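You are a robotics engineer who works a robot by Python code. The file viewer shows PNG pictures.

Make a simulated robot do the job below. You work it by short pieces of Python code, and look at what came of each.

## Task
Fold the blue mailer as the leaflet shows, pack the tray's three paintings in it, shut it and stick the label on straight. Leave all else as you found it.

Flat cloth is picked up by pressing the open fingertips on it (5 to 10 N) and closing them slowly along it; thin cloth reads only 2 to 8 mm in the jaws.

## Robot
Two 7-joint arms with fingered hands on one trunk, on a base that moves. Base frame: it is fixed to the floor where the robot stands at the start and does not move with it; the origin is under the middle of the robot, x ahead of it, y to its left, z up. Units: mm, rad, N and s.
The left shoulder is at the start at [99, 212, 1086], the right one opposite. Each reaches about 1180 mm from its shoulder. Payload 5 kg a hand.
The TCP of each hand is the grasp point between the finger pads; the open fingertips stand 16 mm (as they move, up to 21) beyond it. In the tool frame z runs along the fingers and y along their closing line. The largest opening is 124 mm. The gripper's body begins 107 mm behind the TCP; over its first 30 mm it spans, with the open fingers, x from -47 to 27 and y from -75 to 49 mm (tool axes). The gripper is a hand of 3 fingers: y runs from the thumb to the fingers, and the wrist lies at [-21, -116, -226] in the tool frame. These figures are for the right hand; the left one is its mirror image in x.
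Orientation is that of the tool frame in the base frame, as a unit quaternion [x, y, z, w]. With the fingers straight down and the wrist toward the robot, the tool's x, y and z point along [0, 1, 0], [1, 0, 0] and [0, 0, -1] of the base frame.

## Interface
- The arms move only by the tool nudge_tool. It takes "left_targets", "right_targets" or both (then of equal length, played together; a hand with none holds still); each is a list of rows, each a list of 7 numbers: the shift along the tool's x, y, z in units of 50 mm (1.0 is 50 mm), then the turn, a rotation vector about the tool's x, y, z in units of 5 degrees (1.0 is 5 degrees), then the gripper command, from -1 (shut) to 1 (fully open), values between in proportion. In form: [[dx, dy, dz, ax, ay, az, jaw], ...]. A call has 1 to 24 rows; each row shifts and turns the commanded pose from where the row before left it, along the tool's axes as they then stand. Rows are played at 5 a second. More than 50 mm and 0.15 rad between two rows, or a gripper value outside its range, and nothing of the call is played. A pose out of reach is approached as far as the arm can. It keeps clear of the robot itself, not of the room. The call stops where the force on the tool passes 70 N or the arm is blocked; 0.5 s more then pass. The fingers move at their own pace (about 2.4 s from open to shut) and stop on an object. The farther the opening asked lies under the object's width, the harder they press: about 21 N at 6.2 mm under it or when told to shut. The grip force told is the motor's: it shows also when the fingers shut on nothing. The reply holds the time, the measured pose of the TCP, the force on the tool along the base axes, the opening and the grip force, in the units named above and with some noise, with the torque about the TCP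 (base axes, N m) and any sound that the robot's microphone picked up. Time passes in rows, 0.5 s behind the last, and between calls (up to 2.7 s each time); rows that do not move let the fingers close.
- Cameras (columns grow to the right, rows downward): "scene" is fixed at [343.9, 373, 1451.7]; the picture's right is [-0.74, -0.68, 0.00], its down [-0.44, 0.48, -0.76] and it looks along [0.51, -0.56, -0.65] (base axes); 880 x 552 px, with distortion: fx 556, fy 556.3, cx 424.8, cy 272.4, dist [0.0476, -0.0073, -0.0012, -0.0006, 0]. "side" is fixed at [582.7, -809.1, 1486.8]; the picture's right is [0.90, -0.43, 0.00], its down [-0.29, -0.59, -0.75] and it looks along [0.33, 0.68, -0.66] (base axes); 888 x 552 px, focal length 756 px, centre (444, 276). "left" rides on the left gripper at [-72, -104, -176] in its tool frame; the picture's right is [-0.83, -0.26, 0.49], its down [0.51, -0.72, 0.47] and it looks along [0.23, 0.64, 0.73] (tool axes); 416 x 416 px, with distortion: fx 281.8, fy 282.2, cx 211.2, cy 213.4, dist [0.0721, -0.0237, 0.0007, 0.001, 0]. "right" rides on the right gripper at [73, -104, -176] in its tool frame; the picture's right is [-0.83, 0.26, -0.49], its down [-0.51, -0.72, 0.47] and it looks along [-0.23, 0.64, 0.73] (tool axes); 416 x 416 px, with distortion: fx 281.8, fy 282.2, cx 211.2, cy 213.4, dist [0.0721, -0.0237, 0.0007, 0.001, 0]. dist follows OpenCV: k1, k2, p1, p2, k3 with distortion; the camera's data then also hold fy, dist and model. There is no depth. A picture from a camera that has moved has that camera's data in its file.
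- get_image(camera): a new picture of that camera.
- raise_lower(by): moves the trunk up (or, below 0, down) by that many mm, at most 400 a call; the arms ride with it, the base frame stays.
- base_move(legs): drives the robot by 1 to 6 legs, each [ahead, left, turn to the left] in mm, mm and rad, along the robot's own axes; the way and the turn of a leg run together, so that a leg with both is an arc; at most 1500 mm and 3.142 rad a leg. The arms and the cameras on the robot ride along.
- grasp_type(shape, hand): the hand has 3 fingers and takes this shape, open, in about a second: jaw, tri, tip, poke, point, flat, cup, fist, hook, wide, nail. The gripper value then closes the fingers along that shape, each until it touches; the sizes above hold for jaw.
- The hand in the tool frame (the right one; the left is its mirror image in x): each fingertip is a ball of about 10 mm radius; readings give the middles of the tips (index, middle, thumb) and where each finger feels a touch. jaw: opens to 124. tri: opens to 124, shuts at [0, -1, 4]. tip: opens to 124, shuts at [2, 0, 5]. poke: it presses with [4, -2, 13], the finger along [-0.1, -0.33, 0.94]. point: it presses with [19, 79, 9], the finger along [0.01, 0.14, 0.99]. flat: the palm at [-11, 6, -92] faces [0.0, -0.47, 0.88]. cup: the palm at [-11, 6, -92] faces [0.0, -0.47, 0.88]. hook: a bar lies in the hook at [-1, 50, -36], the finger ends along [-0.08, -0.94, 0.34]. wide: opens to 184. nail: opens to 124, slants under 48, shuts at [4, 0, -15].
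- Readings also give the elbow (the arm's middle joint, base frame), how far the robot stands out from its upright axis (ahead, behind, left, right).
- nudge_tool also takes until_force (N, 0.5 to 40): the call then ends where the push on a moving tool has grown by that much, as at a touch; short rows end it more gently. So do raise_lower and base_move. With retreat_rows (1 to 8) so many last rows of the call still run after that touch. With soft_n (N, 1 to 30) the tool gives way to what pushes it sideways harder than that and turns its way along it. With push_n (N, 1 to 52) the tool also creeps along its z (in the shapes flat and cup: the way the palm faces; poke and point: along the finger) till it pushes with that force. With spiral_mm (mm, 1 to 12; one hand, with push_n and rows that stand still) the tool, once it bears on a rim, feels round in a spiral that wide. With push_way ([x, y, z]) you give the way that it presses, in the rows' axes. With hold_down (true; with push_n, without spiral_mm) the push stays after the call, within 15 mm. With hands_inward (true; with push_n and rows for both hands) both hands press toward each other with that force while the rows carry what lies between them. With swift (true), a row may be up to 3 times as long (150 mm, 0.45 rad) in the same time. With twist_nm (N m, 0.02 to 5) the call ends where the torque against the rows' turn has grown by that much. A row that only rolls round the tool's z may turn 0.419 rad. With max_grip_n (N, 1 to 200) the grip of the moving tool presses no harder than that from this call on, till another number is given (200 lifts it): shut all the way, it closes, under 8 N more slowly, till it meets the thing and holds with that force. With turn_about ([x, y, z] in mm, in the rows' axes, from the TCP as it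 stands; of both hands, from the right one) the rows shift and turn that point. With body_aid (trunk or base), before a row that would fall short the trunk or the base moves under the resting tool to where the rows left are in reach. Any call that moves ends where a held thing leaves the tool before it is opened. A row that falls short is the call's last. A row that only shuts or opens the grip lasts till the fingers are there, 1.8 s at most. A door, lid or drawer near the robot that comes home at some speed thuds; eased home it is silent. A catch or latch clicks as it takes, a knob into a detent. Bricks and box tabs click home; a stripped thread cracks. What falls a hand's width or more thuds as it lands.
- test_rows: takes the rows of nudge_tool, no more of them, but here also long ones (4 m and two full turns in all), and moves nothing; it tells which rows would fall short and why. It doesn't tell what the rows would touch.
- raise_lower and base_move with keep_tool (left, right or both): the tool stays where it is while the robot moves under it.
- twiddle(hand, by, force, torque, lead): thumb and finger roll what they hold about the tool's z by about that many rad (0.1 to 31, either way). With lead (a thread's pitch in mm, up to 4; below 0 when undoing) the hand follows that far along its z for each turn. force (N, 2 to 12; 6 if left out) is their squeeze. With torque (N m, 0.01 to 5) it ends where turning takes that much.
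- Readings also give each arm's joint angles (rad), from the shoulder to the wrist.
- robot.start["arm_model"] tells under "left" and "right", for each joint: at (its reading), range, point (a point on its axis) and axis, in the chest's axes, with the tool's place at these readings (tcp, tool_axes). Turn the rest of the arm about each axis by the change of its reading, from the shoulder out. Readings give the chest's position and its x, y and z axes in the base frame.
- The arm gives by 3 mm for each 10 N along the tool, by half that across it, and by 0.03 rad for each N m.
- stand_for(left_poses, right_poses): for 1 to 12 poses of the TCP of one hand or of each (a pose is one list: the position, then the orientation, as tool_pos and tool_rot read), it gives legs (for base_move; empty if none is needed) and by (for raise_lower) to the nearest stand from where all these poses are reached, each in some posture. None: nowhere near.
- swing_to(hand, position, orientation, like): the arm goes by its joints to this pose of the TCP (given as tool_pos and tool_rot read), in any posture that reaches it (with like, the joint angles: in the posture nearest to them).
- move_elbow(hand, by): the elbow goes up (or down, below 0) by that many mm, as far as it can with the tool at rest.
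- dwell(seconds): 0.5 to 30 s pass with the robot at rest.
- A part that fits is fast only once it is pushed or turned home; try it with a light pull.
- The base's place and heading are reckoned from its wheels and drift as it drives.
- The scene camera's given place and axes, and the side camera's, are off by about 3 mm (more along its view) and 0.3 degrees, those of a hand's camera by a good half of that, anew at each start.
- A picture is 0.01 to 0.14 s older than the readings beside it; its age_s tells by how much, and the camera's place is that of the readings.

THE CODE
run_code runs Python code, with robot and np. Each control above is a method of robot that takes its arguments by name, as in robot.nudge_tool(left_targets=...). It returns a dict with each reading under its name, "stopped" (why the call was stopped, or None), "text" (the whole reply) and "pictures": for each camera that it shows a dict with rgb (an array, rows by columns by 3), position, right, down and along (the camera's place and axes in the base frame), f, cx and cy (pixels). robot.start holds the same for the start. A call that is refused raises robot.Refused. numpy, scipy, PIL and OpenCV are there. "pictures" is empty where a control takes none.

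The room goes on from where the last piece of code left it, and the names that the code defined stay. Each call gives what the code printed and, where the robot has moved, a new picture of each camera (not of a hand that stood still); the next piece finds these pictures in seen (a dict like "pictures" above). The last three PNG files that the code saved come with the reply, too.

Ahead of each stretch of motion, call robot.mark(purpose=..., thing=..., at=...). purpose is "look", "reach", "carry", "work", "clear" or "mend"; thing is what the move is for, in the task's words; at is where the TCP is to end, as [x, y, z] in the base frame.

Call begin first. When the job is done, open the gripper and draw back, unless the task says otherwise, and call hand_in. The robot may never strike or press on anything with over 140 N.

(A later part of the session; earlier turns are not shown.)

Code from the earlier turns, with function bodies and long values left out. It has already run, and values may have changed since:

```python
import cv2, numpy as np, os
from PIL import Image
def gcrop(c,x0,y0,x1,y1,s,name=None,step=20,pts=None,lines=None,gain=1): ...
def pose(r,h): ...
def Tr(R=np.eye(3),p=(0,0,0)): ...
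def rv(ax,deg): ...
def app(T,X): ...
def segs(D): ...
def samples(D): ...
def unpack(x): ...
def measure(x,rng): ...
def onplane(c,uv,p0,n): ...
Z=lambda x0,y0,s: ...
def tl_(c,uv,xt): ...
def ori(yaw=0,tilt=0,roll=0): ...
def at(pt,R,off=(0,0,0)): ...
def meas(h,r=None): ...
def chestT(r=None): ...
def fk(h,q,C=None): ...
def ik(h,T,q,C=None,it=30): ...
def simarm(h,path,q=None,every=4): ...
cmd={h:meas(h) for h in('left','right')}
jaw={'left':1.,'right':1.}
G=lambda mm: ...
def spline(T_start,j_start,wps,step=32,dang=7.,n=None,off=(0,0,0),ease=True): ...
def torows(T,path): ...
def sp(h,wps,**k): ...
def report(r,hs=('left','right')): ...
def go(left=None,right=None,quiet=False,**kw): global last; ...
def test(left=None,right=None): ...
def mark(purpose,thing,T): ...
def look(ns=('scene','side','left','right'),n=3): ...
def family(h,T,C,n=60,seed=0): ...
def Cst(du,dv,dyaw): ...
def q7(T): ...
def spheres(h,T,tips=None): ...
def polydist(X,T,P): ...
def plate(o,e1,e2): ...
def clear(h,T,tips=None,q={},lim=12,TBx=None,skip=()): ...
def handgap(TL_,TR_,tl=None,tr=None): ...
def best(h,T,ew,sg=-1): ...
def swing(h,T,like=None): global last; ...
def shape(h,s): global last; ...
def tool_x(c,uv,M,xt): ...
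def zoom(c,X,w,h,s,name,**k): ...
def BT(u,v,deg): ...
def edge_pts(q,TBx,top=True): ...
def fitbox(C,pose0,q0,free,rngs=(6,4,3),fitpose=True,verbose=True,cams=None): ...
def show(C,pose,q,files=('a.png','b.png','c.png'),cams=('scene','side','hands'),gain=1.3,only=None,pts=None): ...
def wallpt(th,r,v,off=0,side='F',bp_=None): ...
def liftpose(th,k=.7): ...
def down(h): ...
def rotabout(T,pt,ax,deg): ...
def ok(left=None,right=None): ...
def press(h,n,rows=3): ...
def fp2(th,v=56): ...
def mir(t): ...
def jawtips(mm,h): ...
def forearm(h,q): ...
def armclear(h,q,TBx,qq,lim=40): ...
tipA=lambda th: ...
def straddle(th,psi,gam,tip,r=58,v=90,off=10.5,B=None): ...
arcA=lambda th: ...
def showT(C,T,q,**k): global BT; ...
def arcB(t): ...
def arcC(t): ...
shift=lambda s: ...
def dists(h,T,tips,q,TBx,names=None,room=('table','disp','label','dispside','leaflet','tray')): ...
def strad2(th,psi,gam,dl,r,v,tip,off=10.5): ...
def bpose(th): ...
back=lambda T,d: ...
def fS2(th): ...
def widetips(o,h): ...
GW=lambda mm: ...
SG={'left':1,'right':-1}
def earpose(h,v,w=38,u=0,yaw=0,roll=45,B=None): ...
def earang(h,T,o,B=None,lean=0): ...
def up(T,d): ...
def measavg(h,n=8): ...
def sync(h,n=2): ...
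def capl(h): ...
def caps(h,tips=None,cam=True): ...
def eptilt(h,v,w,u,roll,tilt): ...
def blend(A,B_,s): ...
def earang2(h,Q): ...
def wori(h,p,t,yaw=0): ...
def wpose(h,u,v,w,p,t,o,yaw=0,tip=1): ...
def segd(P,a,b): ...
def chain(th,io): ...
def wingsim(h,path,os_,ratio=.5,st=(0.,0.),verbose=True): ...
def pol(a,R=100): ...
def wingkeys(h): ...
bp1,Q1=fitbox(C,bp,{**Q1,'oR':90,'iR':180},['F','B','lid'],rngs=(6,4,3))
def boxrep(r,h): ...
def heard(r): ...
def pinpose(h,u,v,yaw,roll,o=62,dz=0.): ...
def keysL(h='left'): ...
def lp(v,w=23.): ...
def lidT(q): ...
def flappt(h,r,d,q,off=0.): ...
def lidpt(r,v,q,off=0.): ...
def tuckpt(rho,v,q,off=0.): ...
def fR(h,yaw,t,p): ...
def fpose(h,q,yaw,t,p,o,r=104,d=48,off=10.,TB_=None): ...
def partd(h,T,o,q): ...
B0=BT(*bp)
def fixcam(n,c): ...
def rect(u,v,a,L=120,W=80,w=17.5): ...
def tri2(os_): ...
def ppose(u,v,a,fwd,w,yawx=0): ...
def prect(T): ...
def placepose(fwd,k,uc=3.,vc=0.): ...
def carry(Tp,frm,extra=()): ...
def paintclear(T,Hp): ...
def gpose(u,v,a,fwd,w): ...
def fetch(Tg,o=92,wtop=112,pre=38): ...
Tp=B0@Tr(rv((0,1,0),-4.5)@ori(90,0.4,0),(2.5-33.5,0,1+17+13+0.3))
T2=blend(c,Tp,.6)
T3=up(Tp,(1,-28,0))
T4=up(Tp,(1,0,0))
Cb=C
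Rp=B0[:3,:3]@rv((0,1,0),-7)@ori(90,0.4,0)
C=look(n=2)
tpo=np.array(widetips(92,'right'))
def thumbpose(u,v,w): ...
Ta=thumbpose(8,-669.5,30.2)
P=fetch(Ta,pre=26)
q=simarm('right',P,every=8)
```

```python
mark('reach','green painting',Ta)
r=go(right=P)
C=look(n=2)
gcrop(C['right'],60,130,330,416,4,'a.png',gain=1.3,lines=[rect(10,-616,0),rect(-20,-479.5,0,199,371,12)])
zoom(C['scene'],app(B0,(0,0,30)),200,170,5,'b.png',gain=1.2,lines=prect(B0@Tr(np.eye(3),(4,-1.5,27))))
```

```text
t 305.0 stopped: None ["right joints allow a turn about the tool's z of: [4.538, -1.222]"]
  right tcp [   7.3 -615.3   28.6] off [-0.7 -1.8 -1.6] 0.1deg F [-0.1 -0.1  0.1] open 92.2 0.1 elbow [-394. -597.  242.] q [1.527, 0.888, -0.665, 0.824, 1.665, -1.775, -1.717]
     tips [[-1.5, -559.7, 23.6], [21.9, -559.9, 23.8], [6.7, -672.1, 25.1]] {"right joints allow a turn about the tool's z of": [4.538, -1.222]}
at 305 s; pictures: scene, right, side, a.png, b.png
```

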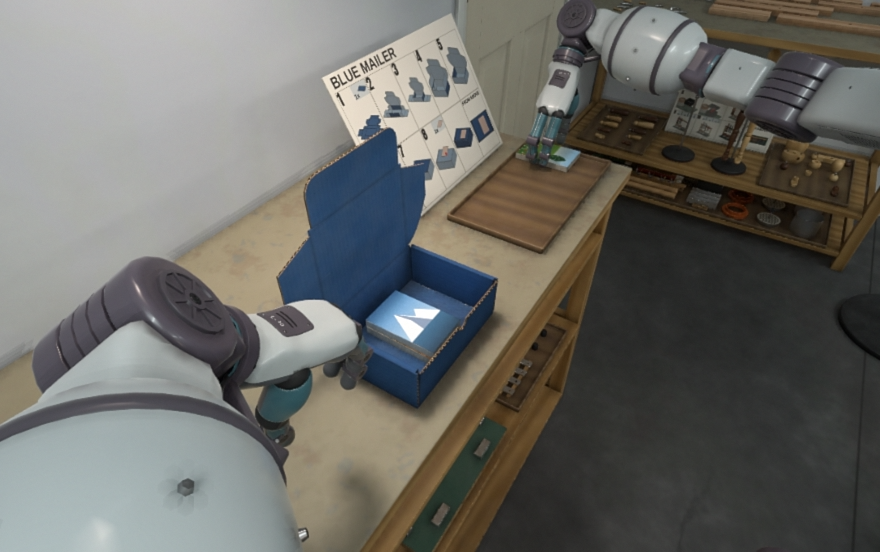

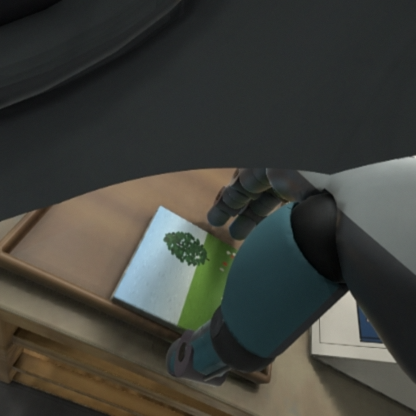

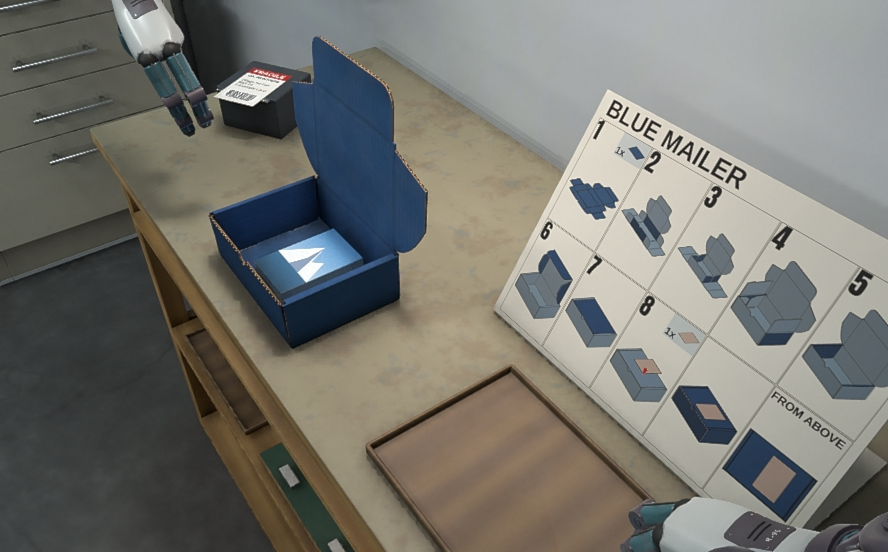

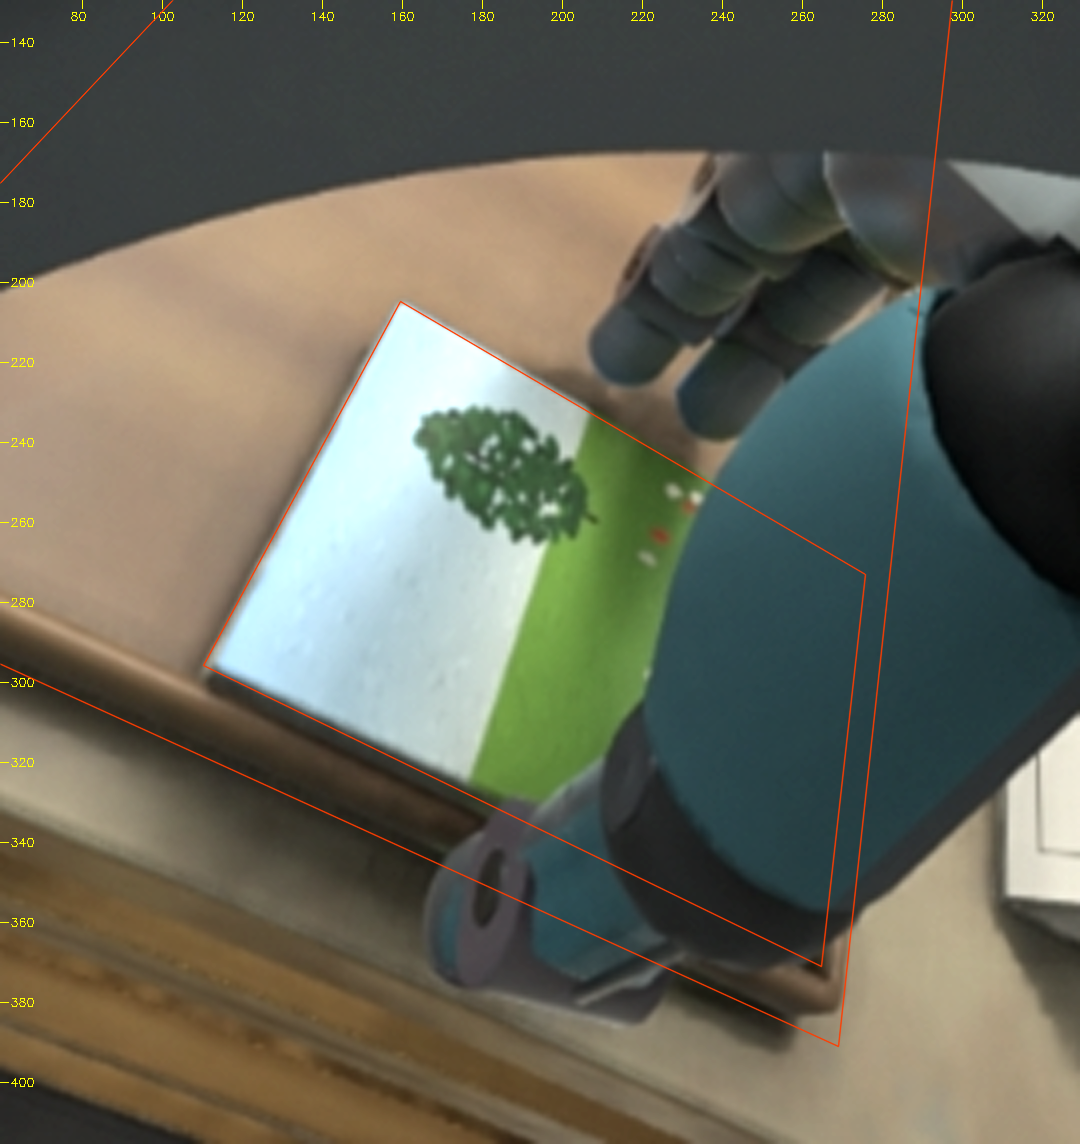

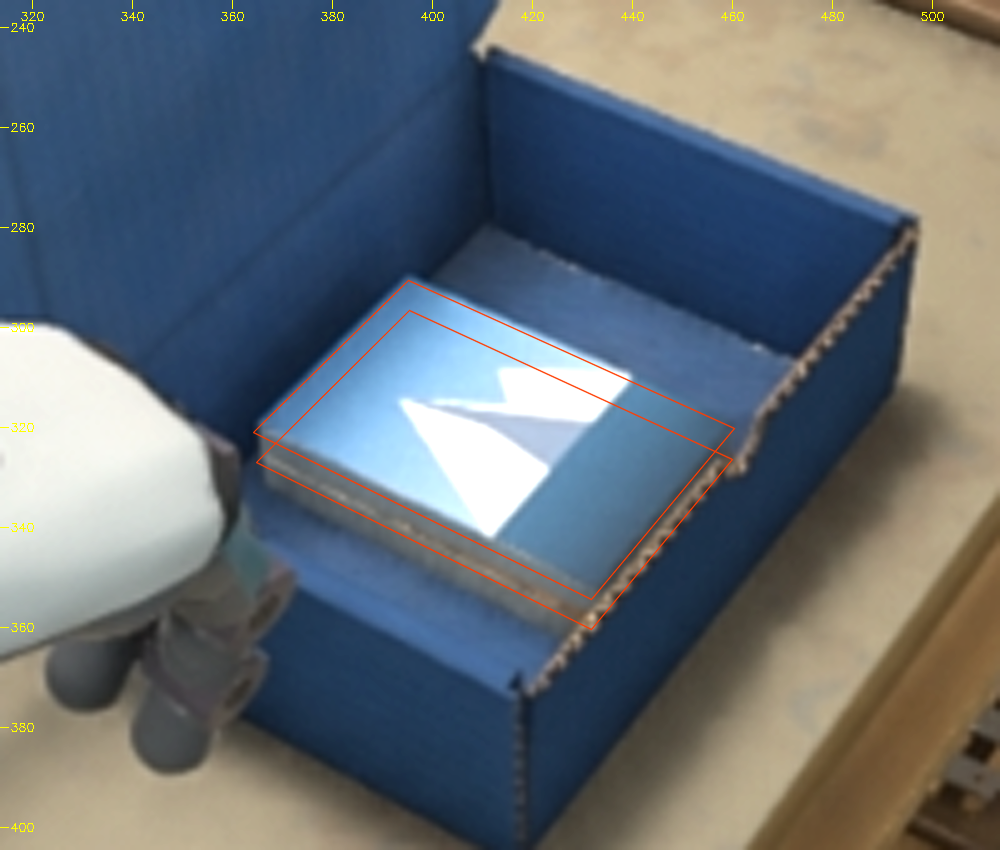

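```python
K=[thumbpose(8.5,-668,31.2),thumbpose(8.5,-661,31.2),thumbpose(8.5,-653,31.2),thumbpose(8,-645,30.5),thumbpose(5,-642,26.5),thumbpose(2,-641,23.5),thumbpose(0.5,-641,22.4)]
mark('reach','green painting',K[-1])
r=go(right=[(T,GW(92)) for T in K],until_force=6)
C=look(('scene','right'),n=2)
gcrop(C['right'],60,130,330,416,4,'a.png',gain=1.3,lines=[rect(10,-594,0),rect(-20,-478,0,199,368,12)])
zoom(C['scene'],K[-1][:3,3],150,110,7,'b.png',lines=[rect(10,-594,0),rect(-20,-479.5,0,199,371,12)])
```

```text
t 307.6 stopped: None ["right joints allow a turn about the tool's z of: [4.363, -1.396]"]
  right tcp [   1.4 -585.7   21.7] off [ 0.9 -0.6 -0.7] 0.1deg F [0.4 0.  0.2] open 91.6 0.0 elbow [-413. -603.  224.] q [1.456, 0.909, -0.639, 0.951, 1.689, -1.735, -1.639]
     tips [[-7.4, -530.1, 16.7], [16.0, -530.2, 16.9], [1.7, -642.6, 17.9]] {"right joints allow a turn about the tool's z of": [4.363, -1.396]}
at 308 s; pictures: scene, right, side, a.png, b.png
```

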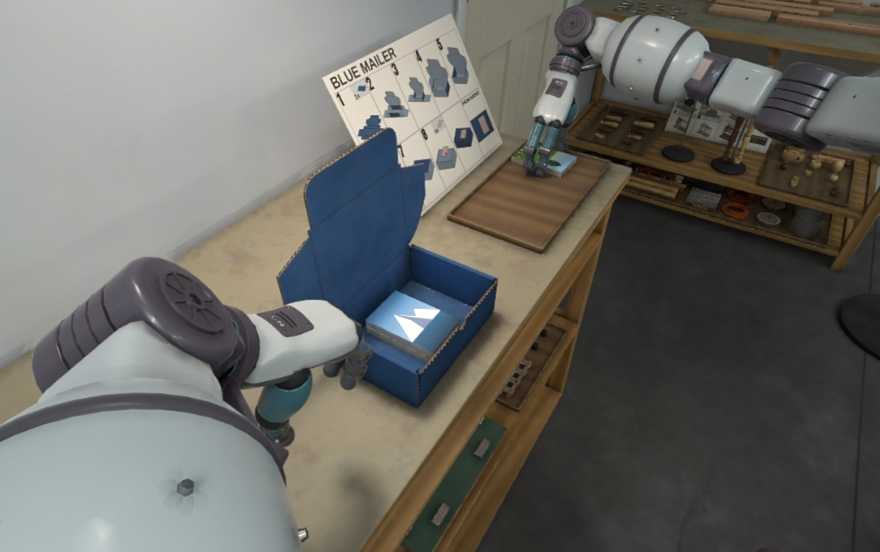

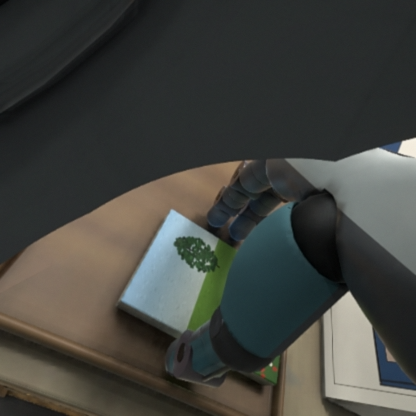

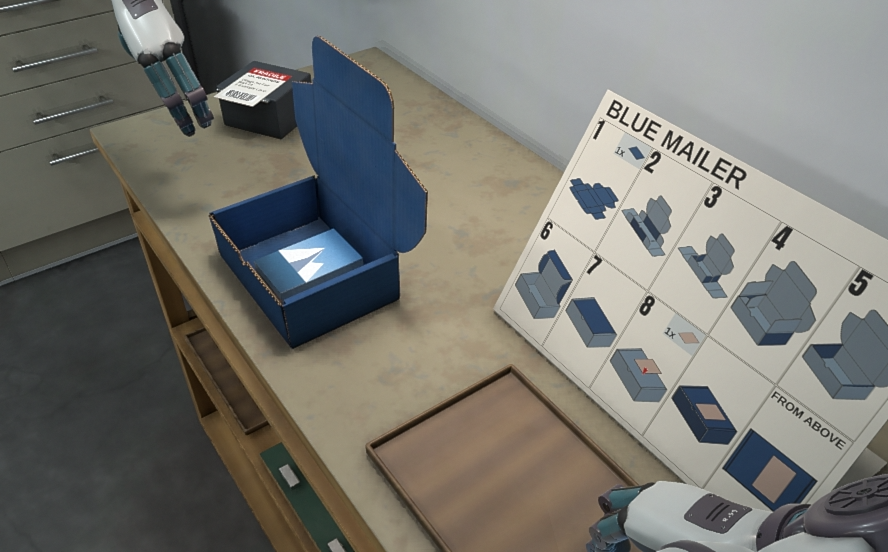

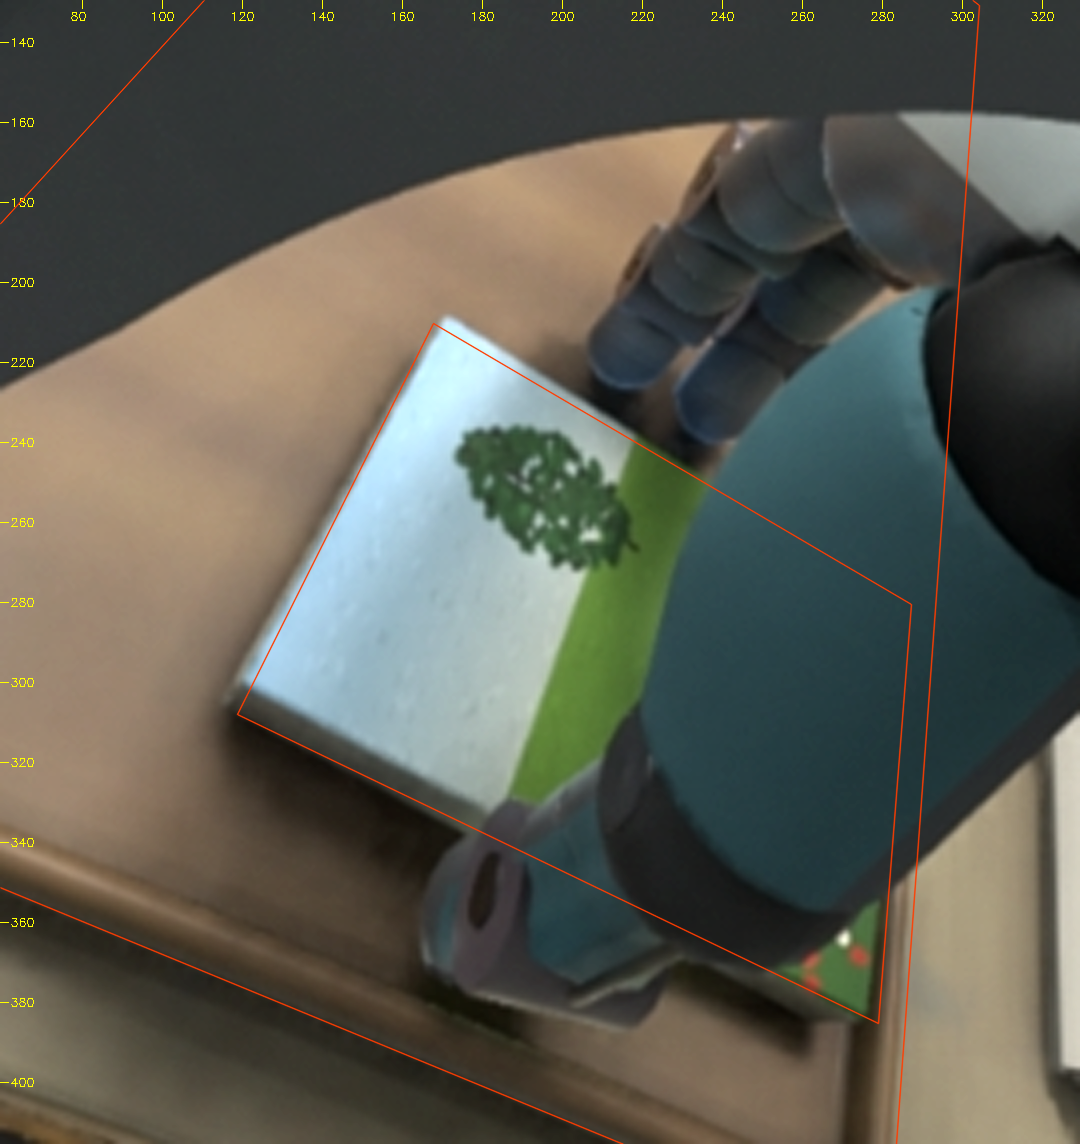

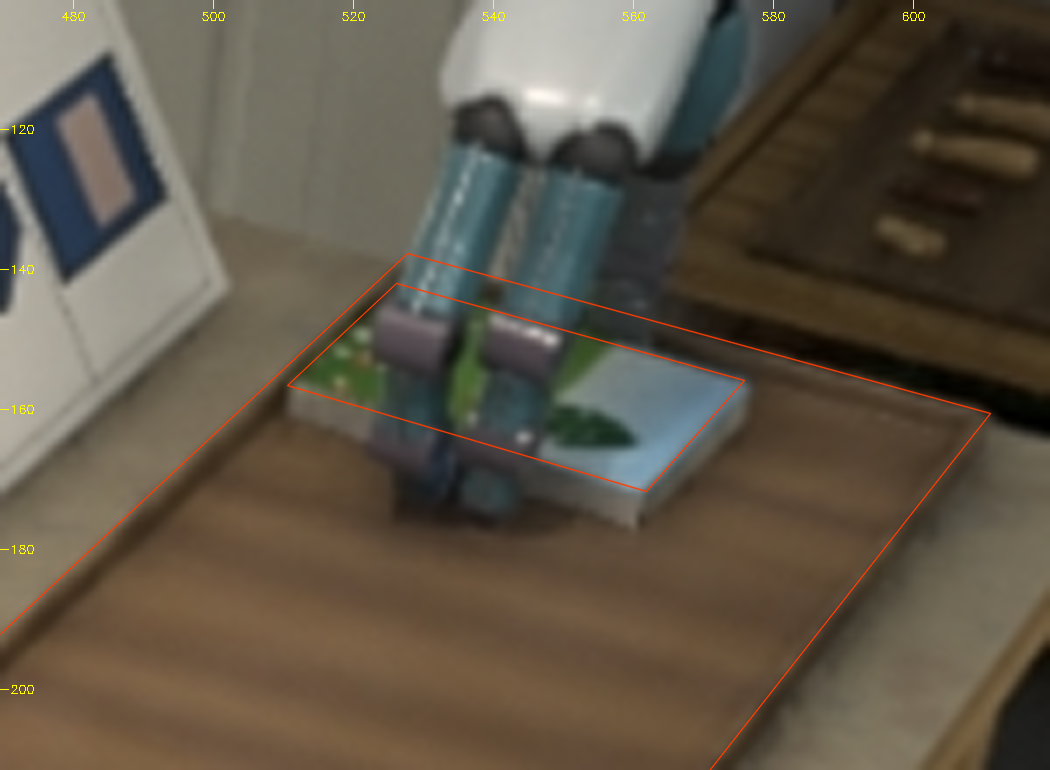

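```python
Tg2=up(cmd['right'],(-1.5,-3,-0.6))
mark('carry','green painting',up(Tg2,(-3,4,26)))
r=go(right=[(Tg2,GW(86)),(Tg2,-1),(Tg2,-1),(up(Tg2,(-1,1,5)),-1),(up(Tg2,(-2,2,15)),-1),(up(Tg2,(-3,4,26)),-1)],max_grip_n=7)
C=look(('scene','right'),n=2)
Hp=np.linalg.inv(Tg2)@Tr(rv((0,0,1),0),(10,Tg2[1,3],17.5))
gcrop(C['right'],60,130,330,416,4,'a.png',gain=1.3,lines=prect(cmd['right']@Hp))
zoom(C['scene'],Tg2[:3,3],150,110,7,'b.png',lines=prect(meas('right')@Hp))
```

```text
t 309.6 stopped: None ["right joints allow a turn about the tool's z of: [4.363, -1.396]"]
  right tcp [  -4.5 -583.6   46.6] off [-0.5  0.4 -1.2] 0.2deg F [ 0.2  0.5 -1.1] open 74.0 6.8 elbow [-416. -610.  235.] q [1.468, 0.934, -0.649, 0.995, 1.714, -1.745, -1.602]
     tips [[-13.1, -536.2, 42.1], [10.8, -536.0, 42.0], [-4.8, -629.0, 42.2]] {'right_touch': [[9.1, 39.4, 5.2], [-14.9, 37.6, 5.1], [-0.5, -37.5, 4.2]], "right joints allow a turn about the tool's z of": [4.363, -1.396]}
at 310 s; pictures: scene, right, side, a.png, b.png
```

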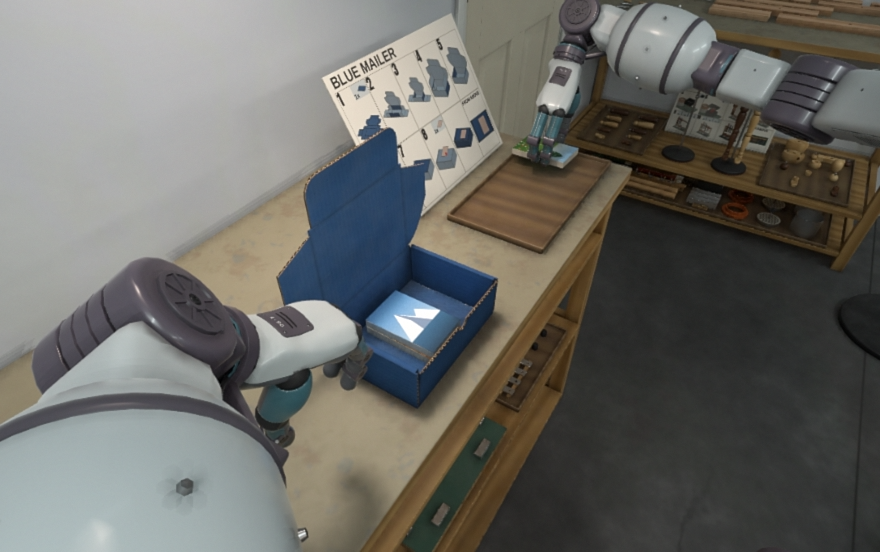

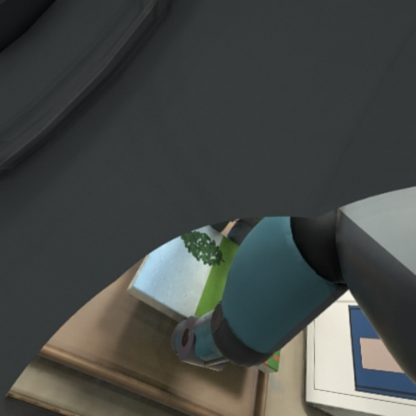

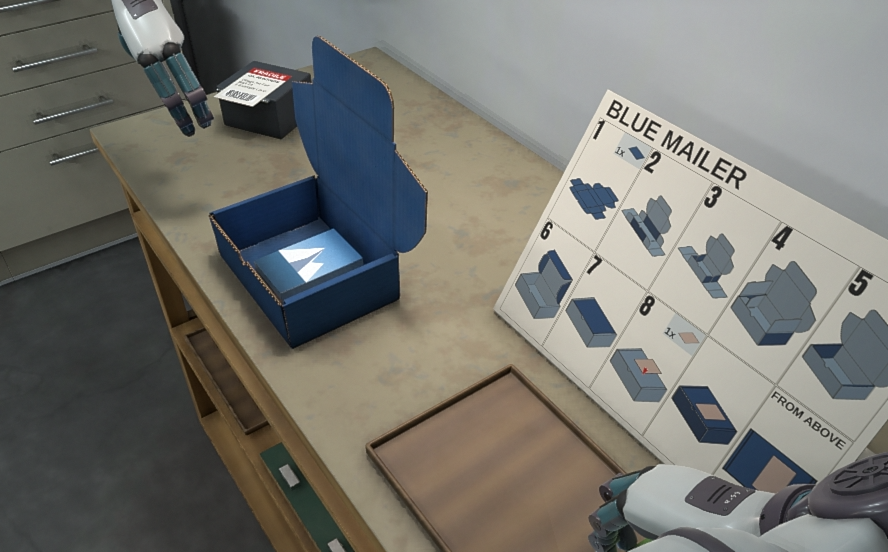

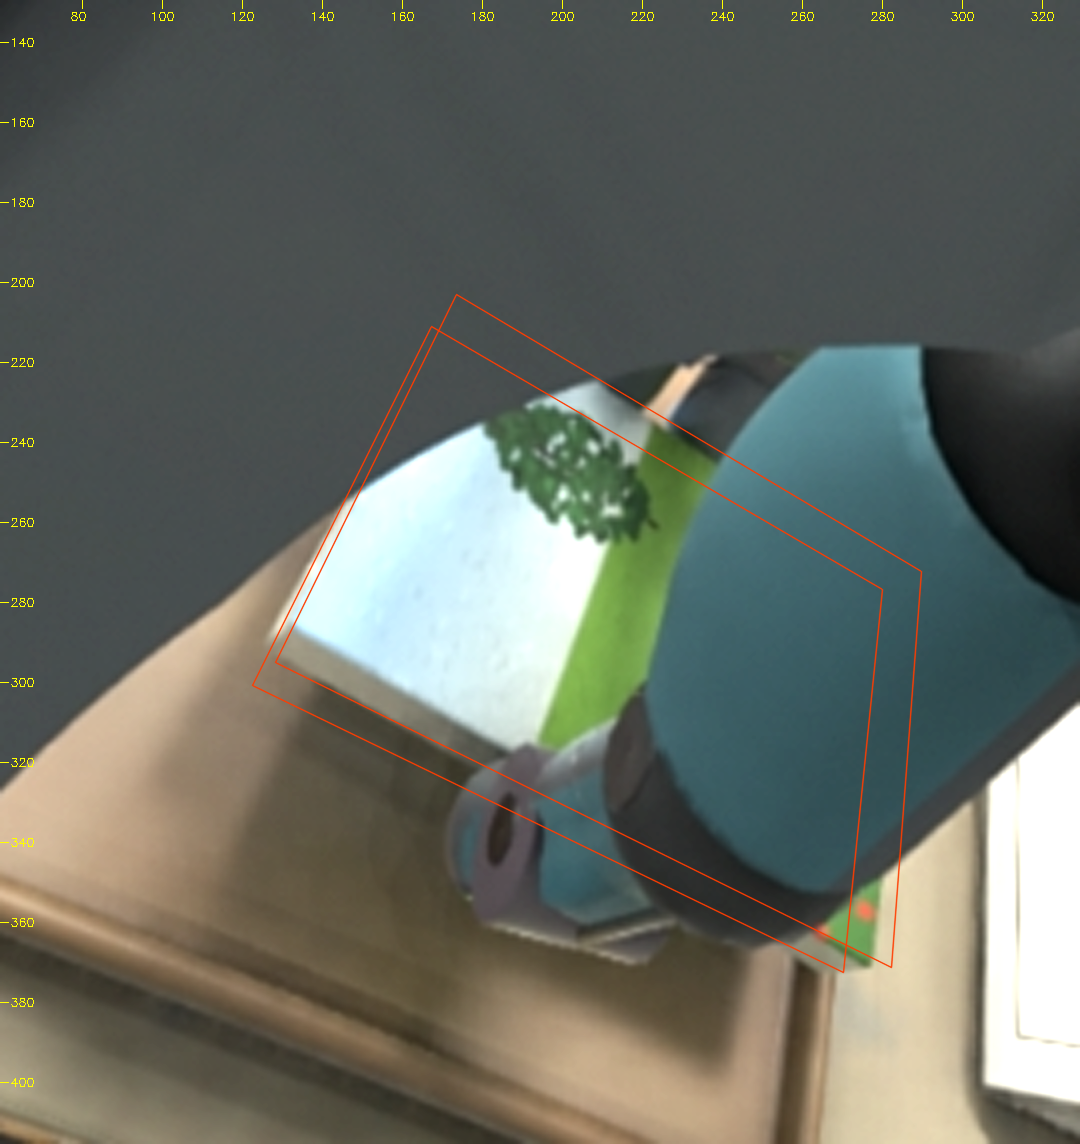

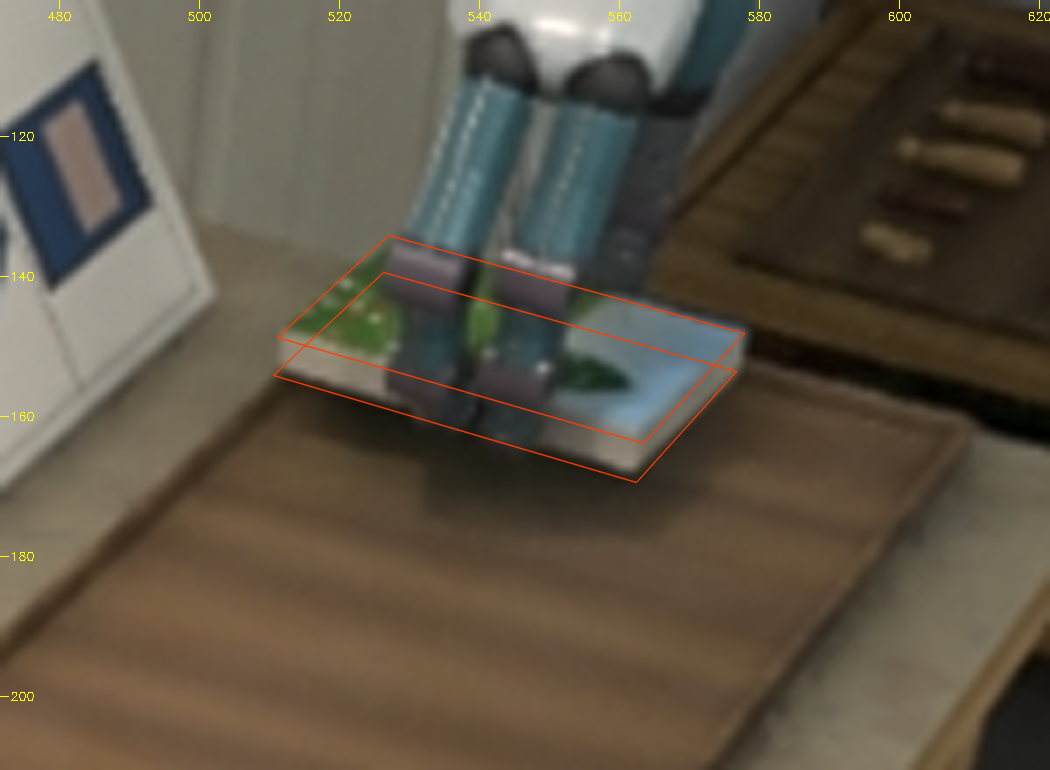

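```python
Rp=B0[:3,:3]@rv((0,1,0),-2.5)@ori(90.5,0.4,0)
Tp=Tr(Rp,app(B0,(2-11.5,-0.5,1+17+26+0.3)))
c=cmd['right']
Rm=rv((0,1,0),-5)@ori(90,0.4,0)
T1=Tr(Rm,(-26,-490,68));T2=Tr(Rm,(-48,-240,124))
T3=up(Tp,(-1,-28,0));T3[2,3]=120;T4=up(Tp,(0,0,0));T4[2,3]=92
P=sp('right',[(T1,None),(T2,None),(T3,None),(T4,None),(Tp,None)],step=34);print(len(P))
Hd=Tr(rv((0,1,0),2),(0,0,4))@Tr(np.eye(3),(0,0,-4))@Hp
for T,j in P[-11:]: print(T[:3,3].round(),paintclear(T,Hd),clear('right',T,widetips(76,'right'),Q1,TBx=B0,lim=18))
if ok(right=P):
    mark('carry','green painting',Tp)
    r=go(right=P)
    C=look(n=2)
    gcrop(C['right'],60,130,330,416,4,'a.png',gain=1.5)
    zoom(C['scene'],app(B0,(0,0,30)),200,170,5,'b.png',gain=1.2,lines=prect(B0@Tr(np.eye(3),(4,-1.5,40))))
```

```text
21
[ -48. -249.  124.] {} {}
[ -48. -216.  124.] {} {}
[ -48. -181.  124.] {} {}
[ -48. -146.  123.] {} {}
[ -48. -111.  123.] {} {}
[-48. -78. 122.] {} {}
[-48. -48. 121.] {} {}
[-48. -19. 112.] {} {}
[-47.  -7.  83.] {} {}
[-47.  -7.  58.] {} {'tuck': ('wrist', 17.8)}
[-47.  -7.  45.] {'B': 16} {'tuck': ('wrist', 16.6)}
t 314.2 stopped: None ["right joints allow a turn about the tool's z of: [2.094, -2.618]"]
  right tcp [-46.5  -6.   45.6] off [0.6 0.9 0.3] 0.3deg F [-0.  -0.7  1.2] open 71.5 7.1 elbow [-319. -440.  140.] q [1.435, 0.485, -0.894, 1.689, 1.372, -1.37, -0.649]
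     tips [[-54.2, 40.1, 42.0], [-31.5, 40.6, 42.4], [-47.2, -50.8, 40.8]] {'right_touch': [[8.7, 38.3, 3.8], [-15.0, 36.8, 3.5], [-0.6, -36.8, 3.6]], "right joints allow a turn about the tool's z of": [2.094, -2.618]}
at 314 s; pictures: scene, right, side, a.png, b.png
```

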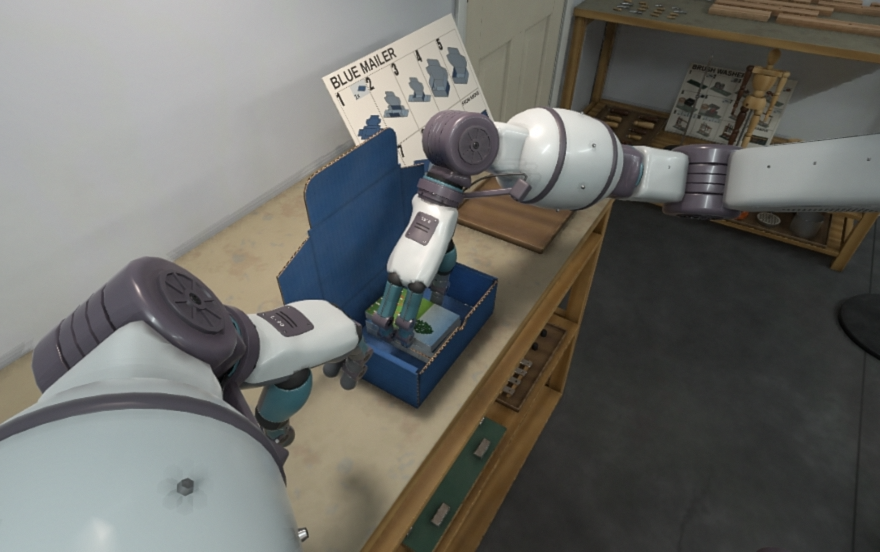

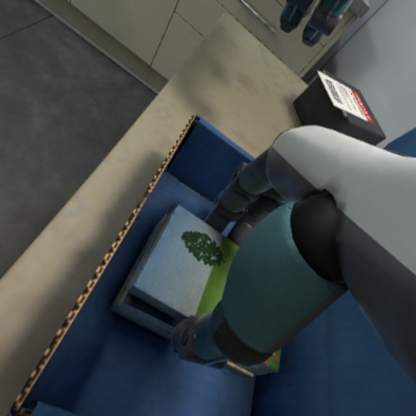

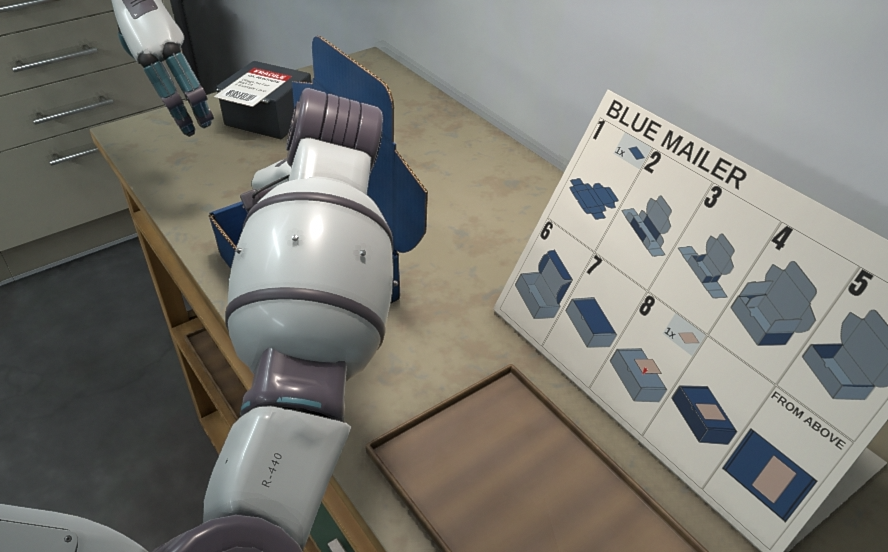

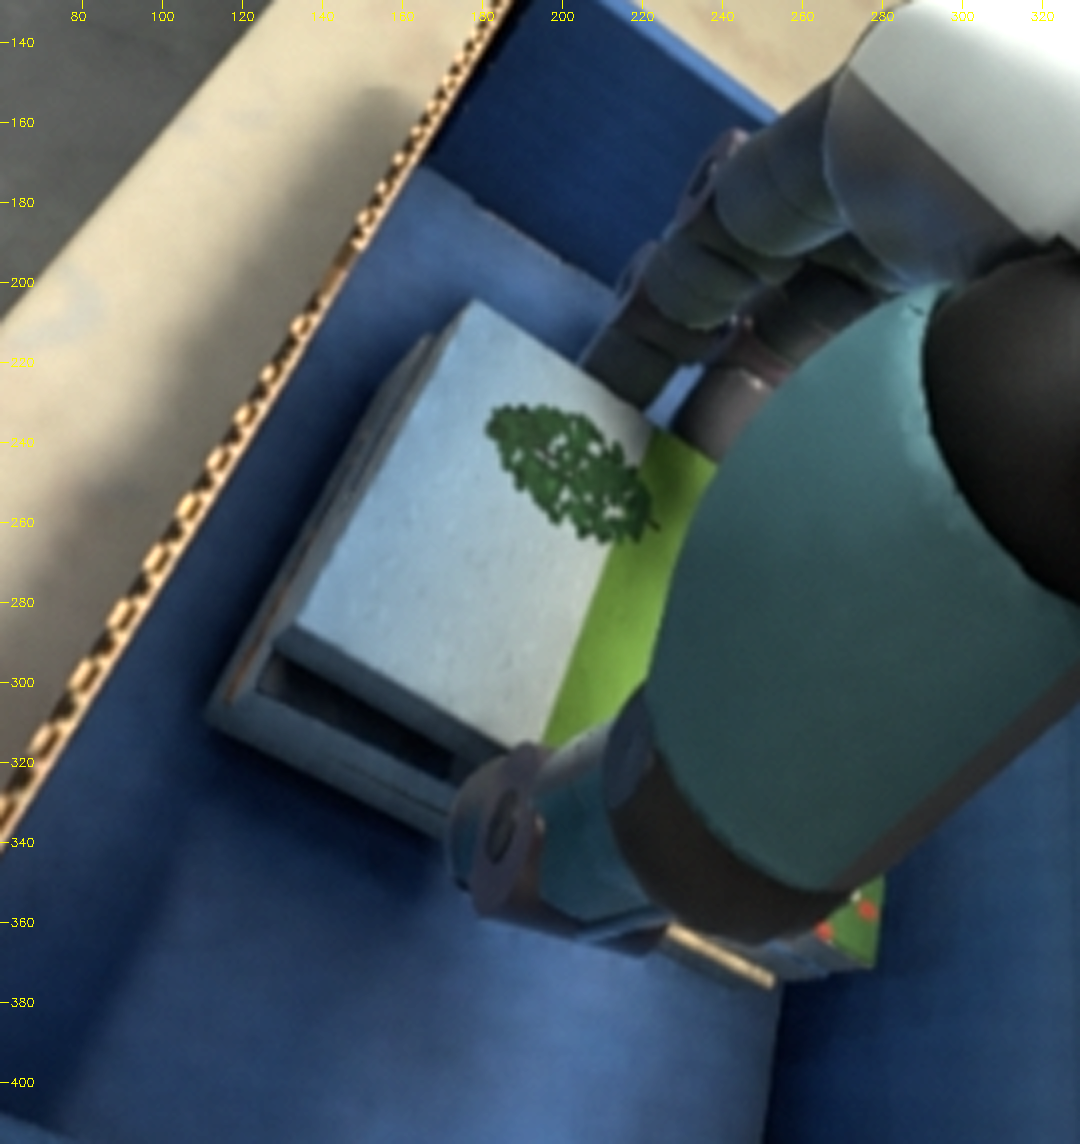

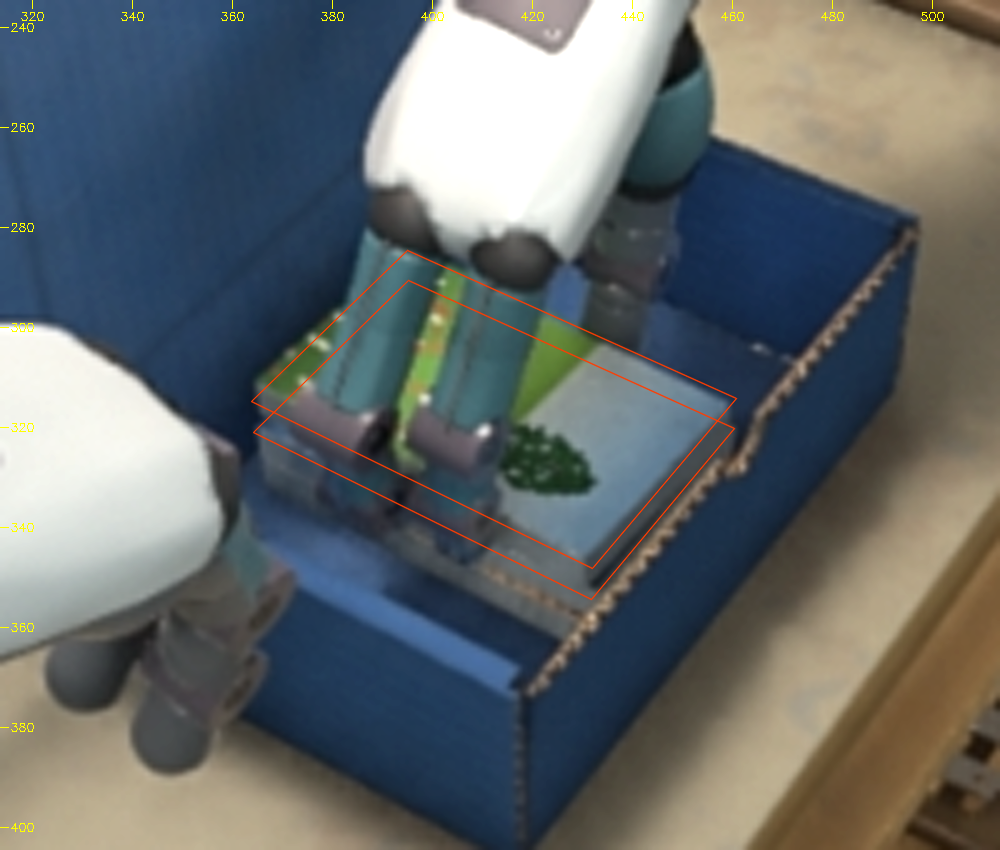

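```python
bp=np.array([-37.0,-6.0,-0.1]);B0=BT(*bp);Bi=np.linalg.inv(B0)
OF=42
def fq(th,al):
    Bw=85.2+min(1,max(0,al-0)/25)*4.8
    return {**Q1,'dL':th,'dR':th,'B':Bw,'lid':al+90-Bw}
FK=[(0,-1.6,127,17,12,11.5),(15,-1,116,16,15,11.5),(32,0,103,16,18,11),(60,0,82,17,22,10.5),(80,1,76,18,24,10),(97,2,75,19,24,9.7),(97,18,76,20,38,9.7),(97,36,77,20,54,9.7),(97,52,78,20,68,9.7)]
def fkey(h,k,dd=46,rr=108): th,al,yaw,t,p,off=k;return fpose(h,fq(th,al),yaw,t,p,OF,r=rr,d=dd,off=off)
for k in FK:
    q=fq(k[0],k[1]);T=fkey('left',k)
    print(k,{a:round(v,1) for a,v in partd('left',T,OF,q).items()},'gap',handgap(T,fkey('right',k),widetips(OF,'left'),widetips(OF,'right')),'thumb',app(Bi@T,widetips(OF,'left')[2]).round(),'wrist',app(Bi@T,(21,-116,-226)).round())
```

```text
(0, -1.6, 127, 17, 12, 11.5) {'f_lid': 3.4, 'mtip': 3.4, 'f_flap': 7.3, 'f_tuck': 13.4, 't_flap': -1.5, 't_lid': 34.4, 'body': 7.6, 'walls': 100.5} gap ('m1', 'm1', 124) thumb [ 97. 143. 178.] wrist [160. 249. 390.]
(15, -1, 116, 16, 15, 11.5) {'f_lid': 5.0, 'mtip': 5.0, 'f_flap': 9.9, 'f_tuck': 14.5, 't_flap': -1.5, 't_lid': 34.4, 'body': 15.3, 'walls': 99.7} gap ('m1', 'm1', 115) thumb [ 84. 144. 179.] wrist [112. 265. 390.]
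(32, 0, 103, 16, 18, 11) {'f_lid': 6.3, 'mtip': 6.3, 'f_flap': 13.4, 'f_tuck': 13.7, 't_flap': -2.0, 't_lid': 34.3, 'body': 23.5, 'walls': 98.7} gap ('m1', 'm1', 105) thumb [ 68. 142. 179.] wrist [ 57. 278. 382.]
(60, 0, 82, 17, 22, 10.5) {'f_lid': 6.7, 'mtip': 6.7, 'f_flap': 19.2, 'f_tuck': 11.9, 't_flap': -2.5, 't_lid': 34.2, 'body': 37.2, 'walls': 95.5} gap ('m1', 'm1', 91) thumb [ 48. 129. 179.] wrist [-25. 279. 359.]
(80, 1, 76, 18, 24, 10) {'f_lid': 11.2, 'mtip': 11.2, 'f_flap': 28.0, 'f_tuck': 14.7, 't_flap': -3.0, 't_lid': 34.1, 'body': 44.6, 'walls': 93.0} gap ('m1', 'm1', 72) thumb [ 37. 115. 178.] wrist [-56. 267. 346.]
(97, 2, 75, 19, 24, 9.7) {'f_lid': 13.6, 'mtip': 13.6, 'f_flap': 34.4, 'f_tuck': 16.6, 't_flap': -3.3, 't_lid': 34.0, 'body': 45.6, 'walls': 91.9} gap ('m1', 'm1', 48) thumb [ 32. 101. 177.] wrist [-63. 256. 341.]
(97, 18, 76, 20, 38, 9.7) {'f_lid': 14.0, 'mtip': 14.0, 'f_flap': 34.5, 'f_tuck': 16.8, 't_flap': -3.3, 't_lid': 34.0, 'body': 42.8, 'walls': 74.0} gap ('m1', 'm1', 49) thumb [  0. 101. 159.] wrist [-128.  260.  295.]
(97, 36, 77, 20, 54, 9.7) {'f_lid': 13.9, 'mtip': 13.9, 'f_flap': 35.0, 'f_tuck': 16.8, 't_flap': -3.3, 't_lid': 34.0, 'body': 39.2, 'walls': 45.7} gap ('m1', 'm1', 48) thumb [-25. 101. 131.] wrist [-184.  260.  228.]
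(97, 52, 78, 20, 68, 9.7) {'f_lid': 13.8, 'mtip': 13.8, 'f_flap': 35.4, 'f_tuck': 16.8, 't_flap': -3.3, 't_lid': 34.0, 'body': 35.7, 'walls': 15.4} gap ('m1', 'm1', 47) thumb [-37. 101. 100.] wrist [-214.  260.  159.]
at 314 s; pictures: none, as the robot has not moved
```

```python
def fapp(h): return fpose(h,fq(0,-1.6),131,17,12,60,r=108,d=52,off=17.5)
for h in('left','right'): print(h,{a:round(v,1) for a,v in partd(h,fapp(h),60,fq(0,-1.6)).items()})
def bshift(T,h,d): return up(T,B0[:3,:3]@np.array([d[0],SG[h]*d[1],d[2]],float))
c=cmd['right'].copy()
Ra=fapp('right');La=fapp('left')
P0=[(up(c,(0,0,1)),GW(84)),(up(c,(0,0,3)),GW(90))]
w1=up(c,(-2,0,48));w2=blend(c,Ra,.55);w2[:3,3]=app(B0,(10,-105,170))
PR=P0+spline(P0[-1][0],GW(90),[(w1,GW(88)),(w2,GW(66)),(bshift(Ra,'right',(-22,42,6)),GW(60)),(bshift(Ra,'right',(0,32,0)),None),(Ra,None)],step=30)
n=len(PR)
PL=[(cmd['left'],jaw['left'])]*5+sp('left',[(bshift(La,'left',(-22,52,4)),GW(60)),(bshift(La,'left',(0,34,0)),None),(La,None)],n=n-5)
Qs=fq(0,-1.6)
for i,((A,ja),(Bq,jb)) in enumerate(zip(PL,PR)):
    tl=widetips((ja+1)*92,'left');tr=widetips((jb+1)*92,'right')
    print(i,clear('left',A,tl,Qs,TBx=B0,lim=14),clear('right',Bq,tr,Qs,TBx=B0,lim=14))
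qL=simarm('left',PL,every=8);qR=simarm('right',PR,every=8);print(ok(PL,PR))
for h,q in(('left',qL),('right',qR)):
    print(armclear(h,q,B0,Qs,lim=80));simarm(h,spline(fapp(h),0,[(fkey(h,k),0) for k in FK],step=15),q,every=6)
```

```text
left {'f_lid': 13.5, 'mtip': 13.5, 'f_flap': 18.5, 'f_tuck': 21.7, 't_flap': 4.5, 't_lid': 41.9, 'body': 9.4, 'walls': 103.5}
right {'f_lid': 13.5, 'mtip': 13.5, 'f_flap': 18.5, 'f_tuck': 21.7, 't_flap': 4.5, 't_lid': 41.9, 'body': 9.4, 'walls': 103.5}
0 {} {}
1 {} {}
2 {} {}
3 {} {}
4 {} {}
5 {} {}
6 {} {}
7 {} {}
8 {} {}
9 {} {}
10 {} {}
11 {} {}
12 {'dL': ('m3', 13.5)} {'dR': ('m3', 13.5)}
13 {'lid': ('m3', 13.5), 'dL': ('t3', 4.6)} {'lid': ('m3', 13.5), 'dR': ('t3', 4.7)}
14 {'lid': ('m3', 13.5), 'tuck': ('palm', 9.4), 'dL': ('t3', 4.5)} {'lid': ('m3', 13.5), 'tuck': ('palm', 9.4), 'dR': ('t3', 4.5)}
left 0 [ 2.26  1.17 -1.83  1.84  2.2  -0.97 -1.24] err 0.000 elbow [-465.  612.  416.] wrist [-94. 375. 368.]
left 8 [ 2.22  0.96 -1.75  1.55  2.41 -1.29 -1.6 ] err 0.000 elbow [-378.  556.  423.] wrist [ 10. 343. 397.]
left 14 [ 2.17  0.6  -1.71  1.15  2.48 -1.56 -1.86] err 0.000 elbow [-267.  428.  416.] wrist [131. 234. 393.]
right 0 [ 1.43  0.49 -0.89  1.69  1.37 -1.37 -0.65] err 0.000 elbow [-319. -438.  140.] wrist [ -35. -124.  272.]
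right 8 [ 1.57  0.56 -0.75  1.55  1.76 -1.67 -1.12] err 0.000 elbow [-301. -471.  203.] wrist [  29. -238.  385.]
right 14 [ 1.72  0.43 -0.8   1.16  1.85 -1.89 -1.57] err 0.000 elbow [-254. -416.  251.] wrist [ 130. -247.  393.]
True
{}
left 0 [ 2.16  0.63 -1.71  1.17  2.49 -1.51 -1.82] err 0.000 elbow [-272.  436.  414.] wrist [125. 241. 391.]
left 6 [ 2.19  0.96 -1.75  1.74  2.35 -0.67 -1.35] err 0.000 elbow [-377.  556.  412.] wrist [-37. 277. 367.]
left 12 [ 2.23  1.09 -1.97  2.1   1.99 -0.03 -1.2 ] err 0.000 elbow [-429.  593.  409.] wrist [-170.  254.  290.]
left 18 [ 2.1   1.1  -2.17  2.18  1.67  0.47 -1.53] err 0.000 elbow [-435.  597.  372.] wrist [-250.  254.  160.]
{}
right 0 [ 1.69  0.44 -0.76  1.19  1.83 -1.86 -1.52] err 0.000 elbow [-258. -418.  240.] wrist [ 124. -253.  391.]
right 6 [ 1.35  0.6  -0.52  1.76  1.53 -1.3  -0.97] err 0.000 elbow [-357. -495.  139.] wrist [ -37. -289.  367.]
right 12 [ 1.04  0.66 -0.44  2.11  1.23 -0.89 -0.93] err 0.000 elbow [-457. -521.   69.] wrist [-171. -265.  290.]
right 18 [ 0.74  0.75 -0.49  2.19  1.24 -0.4  -1.54] err 0.000 elbow [-567. -553.   42.] wrist [-251. -266.  160.]
at 314 s; pictures: scene, side
```

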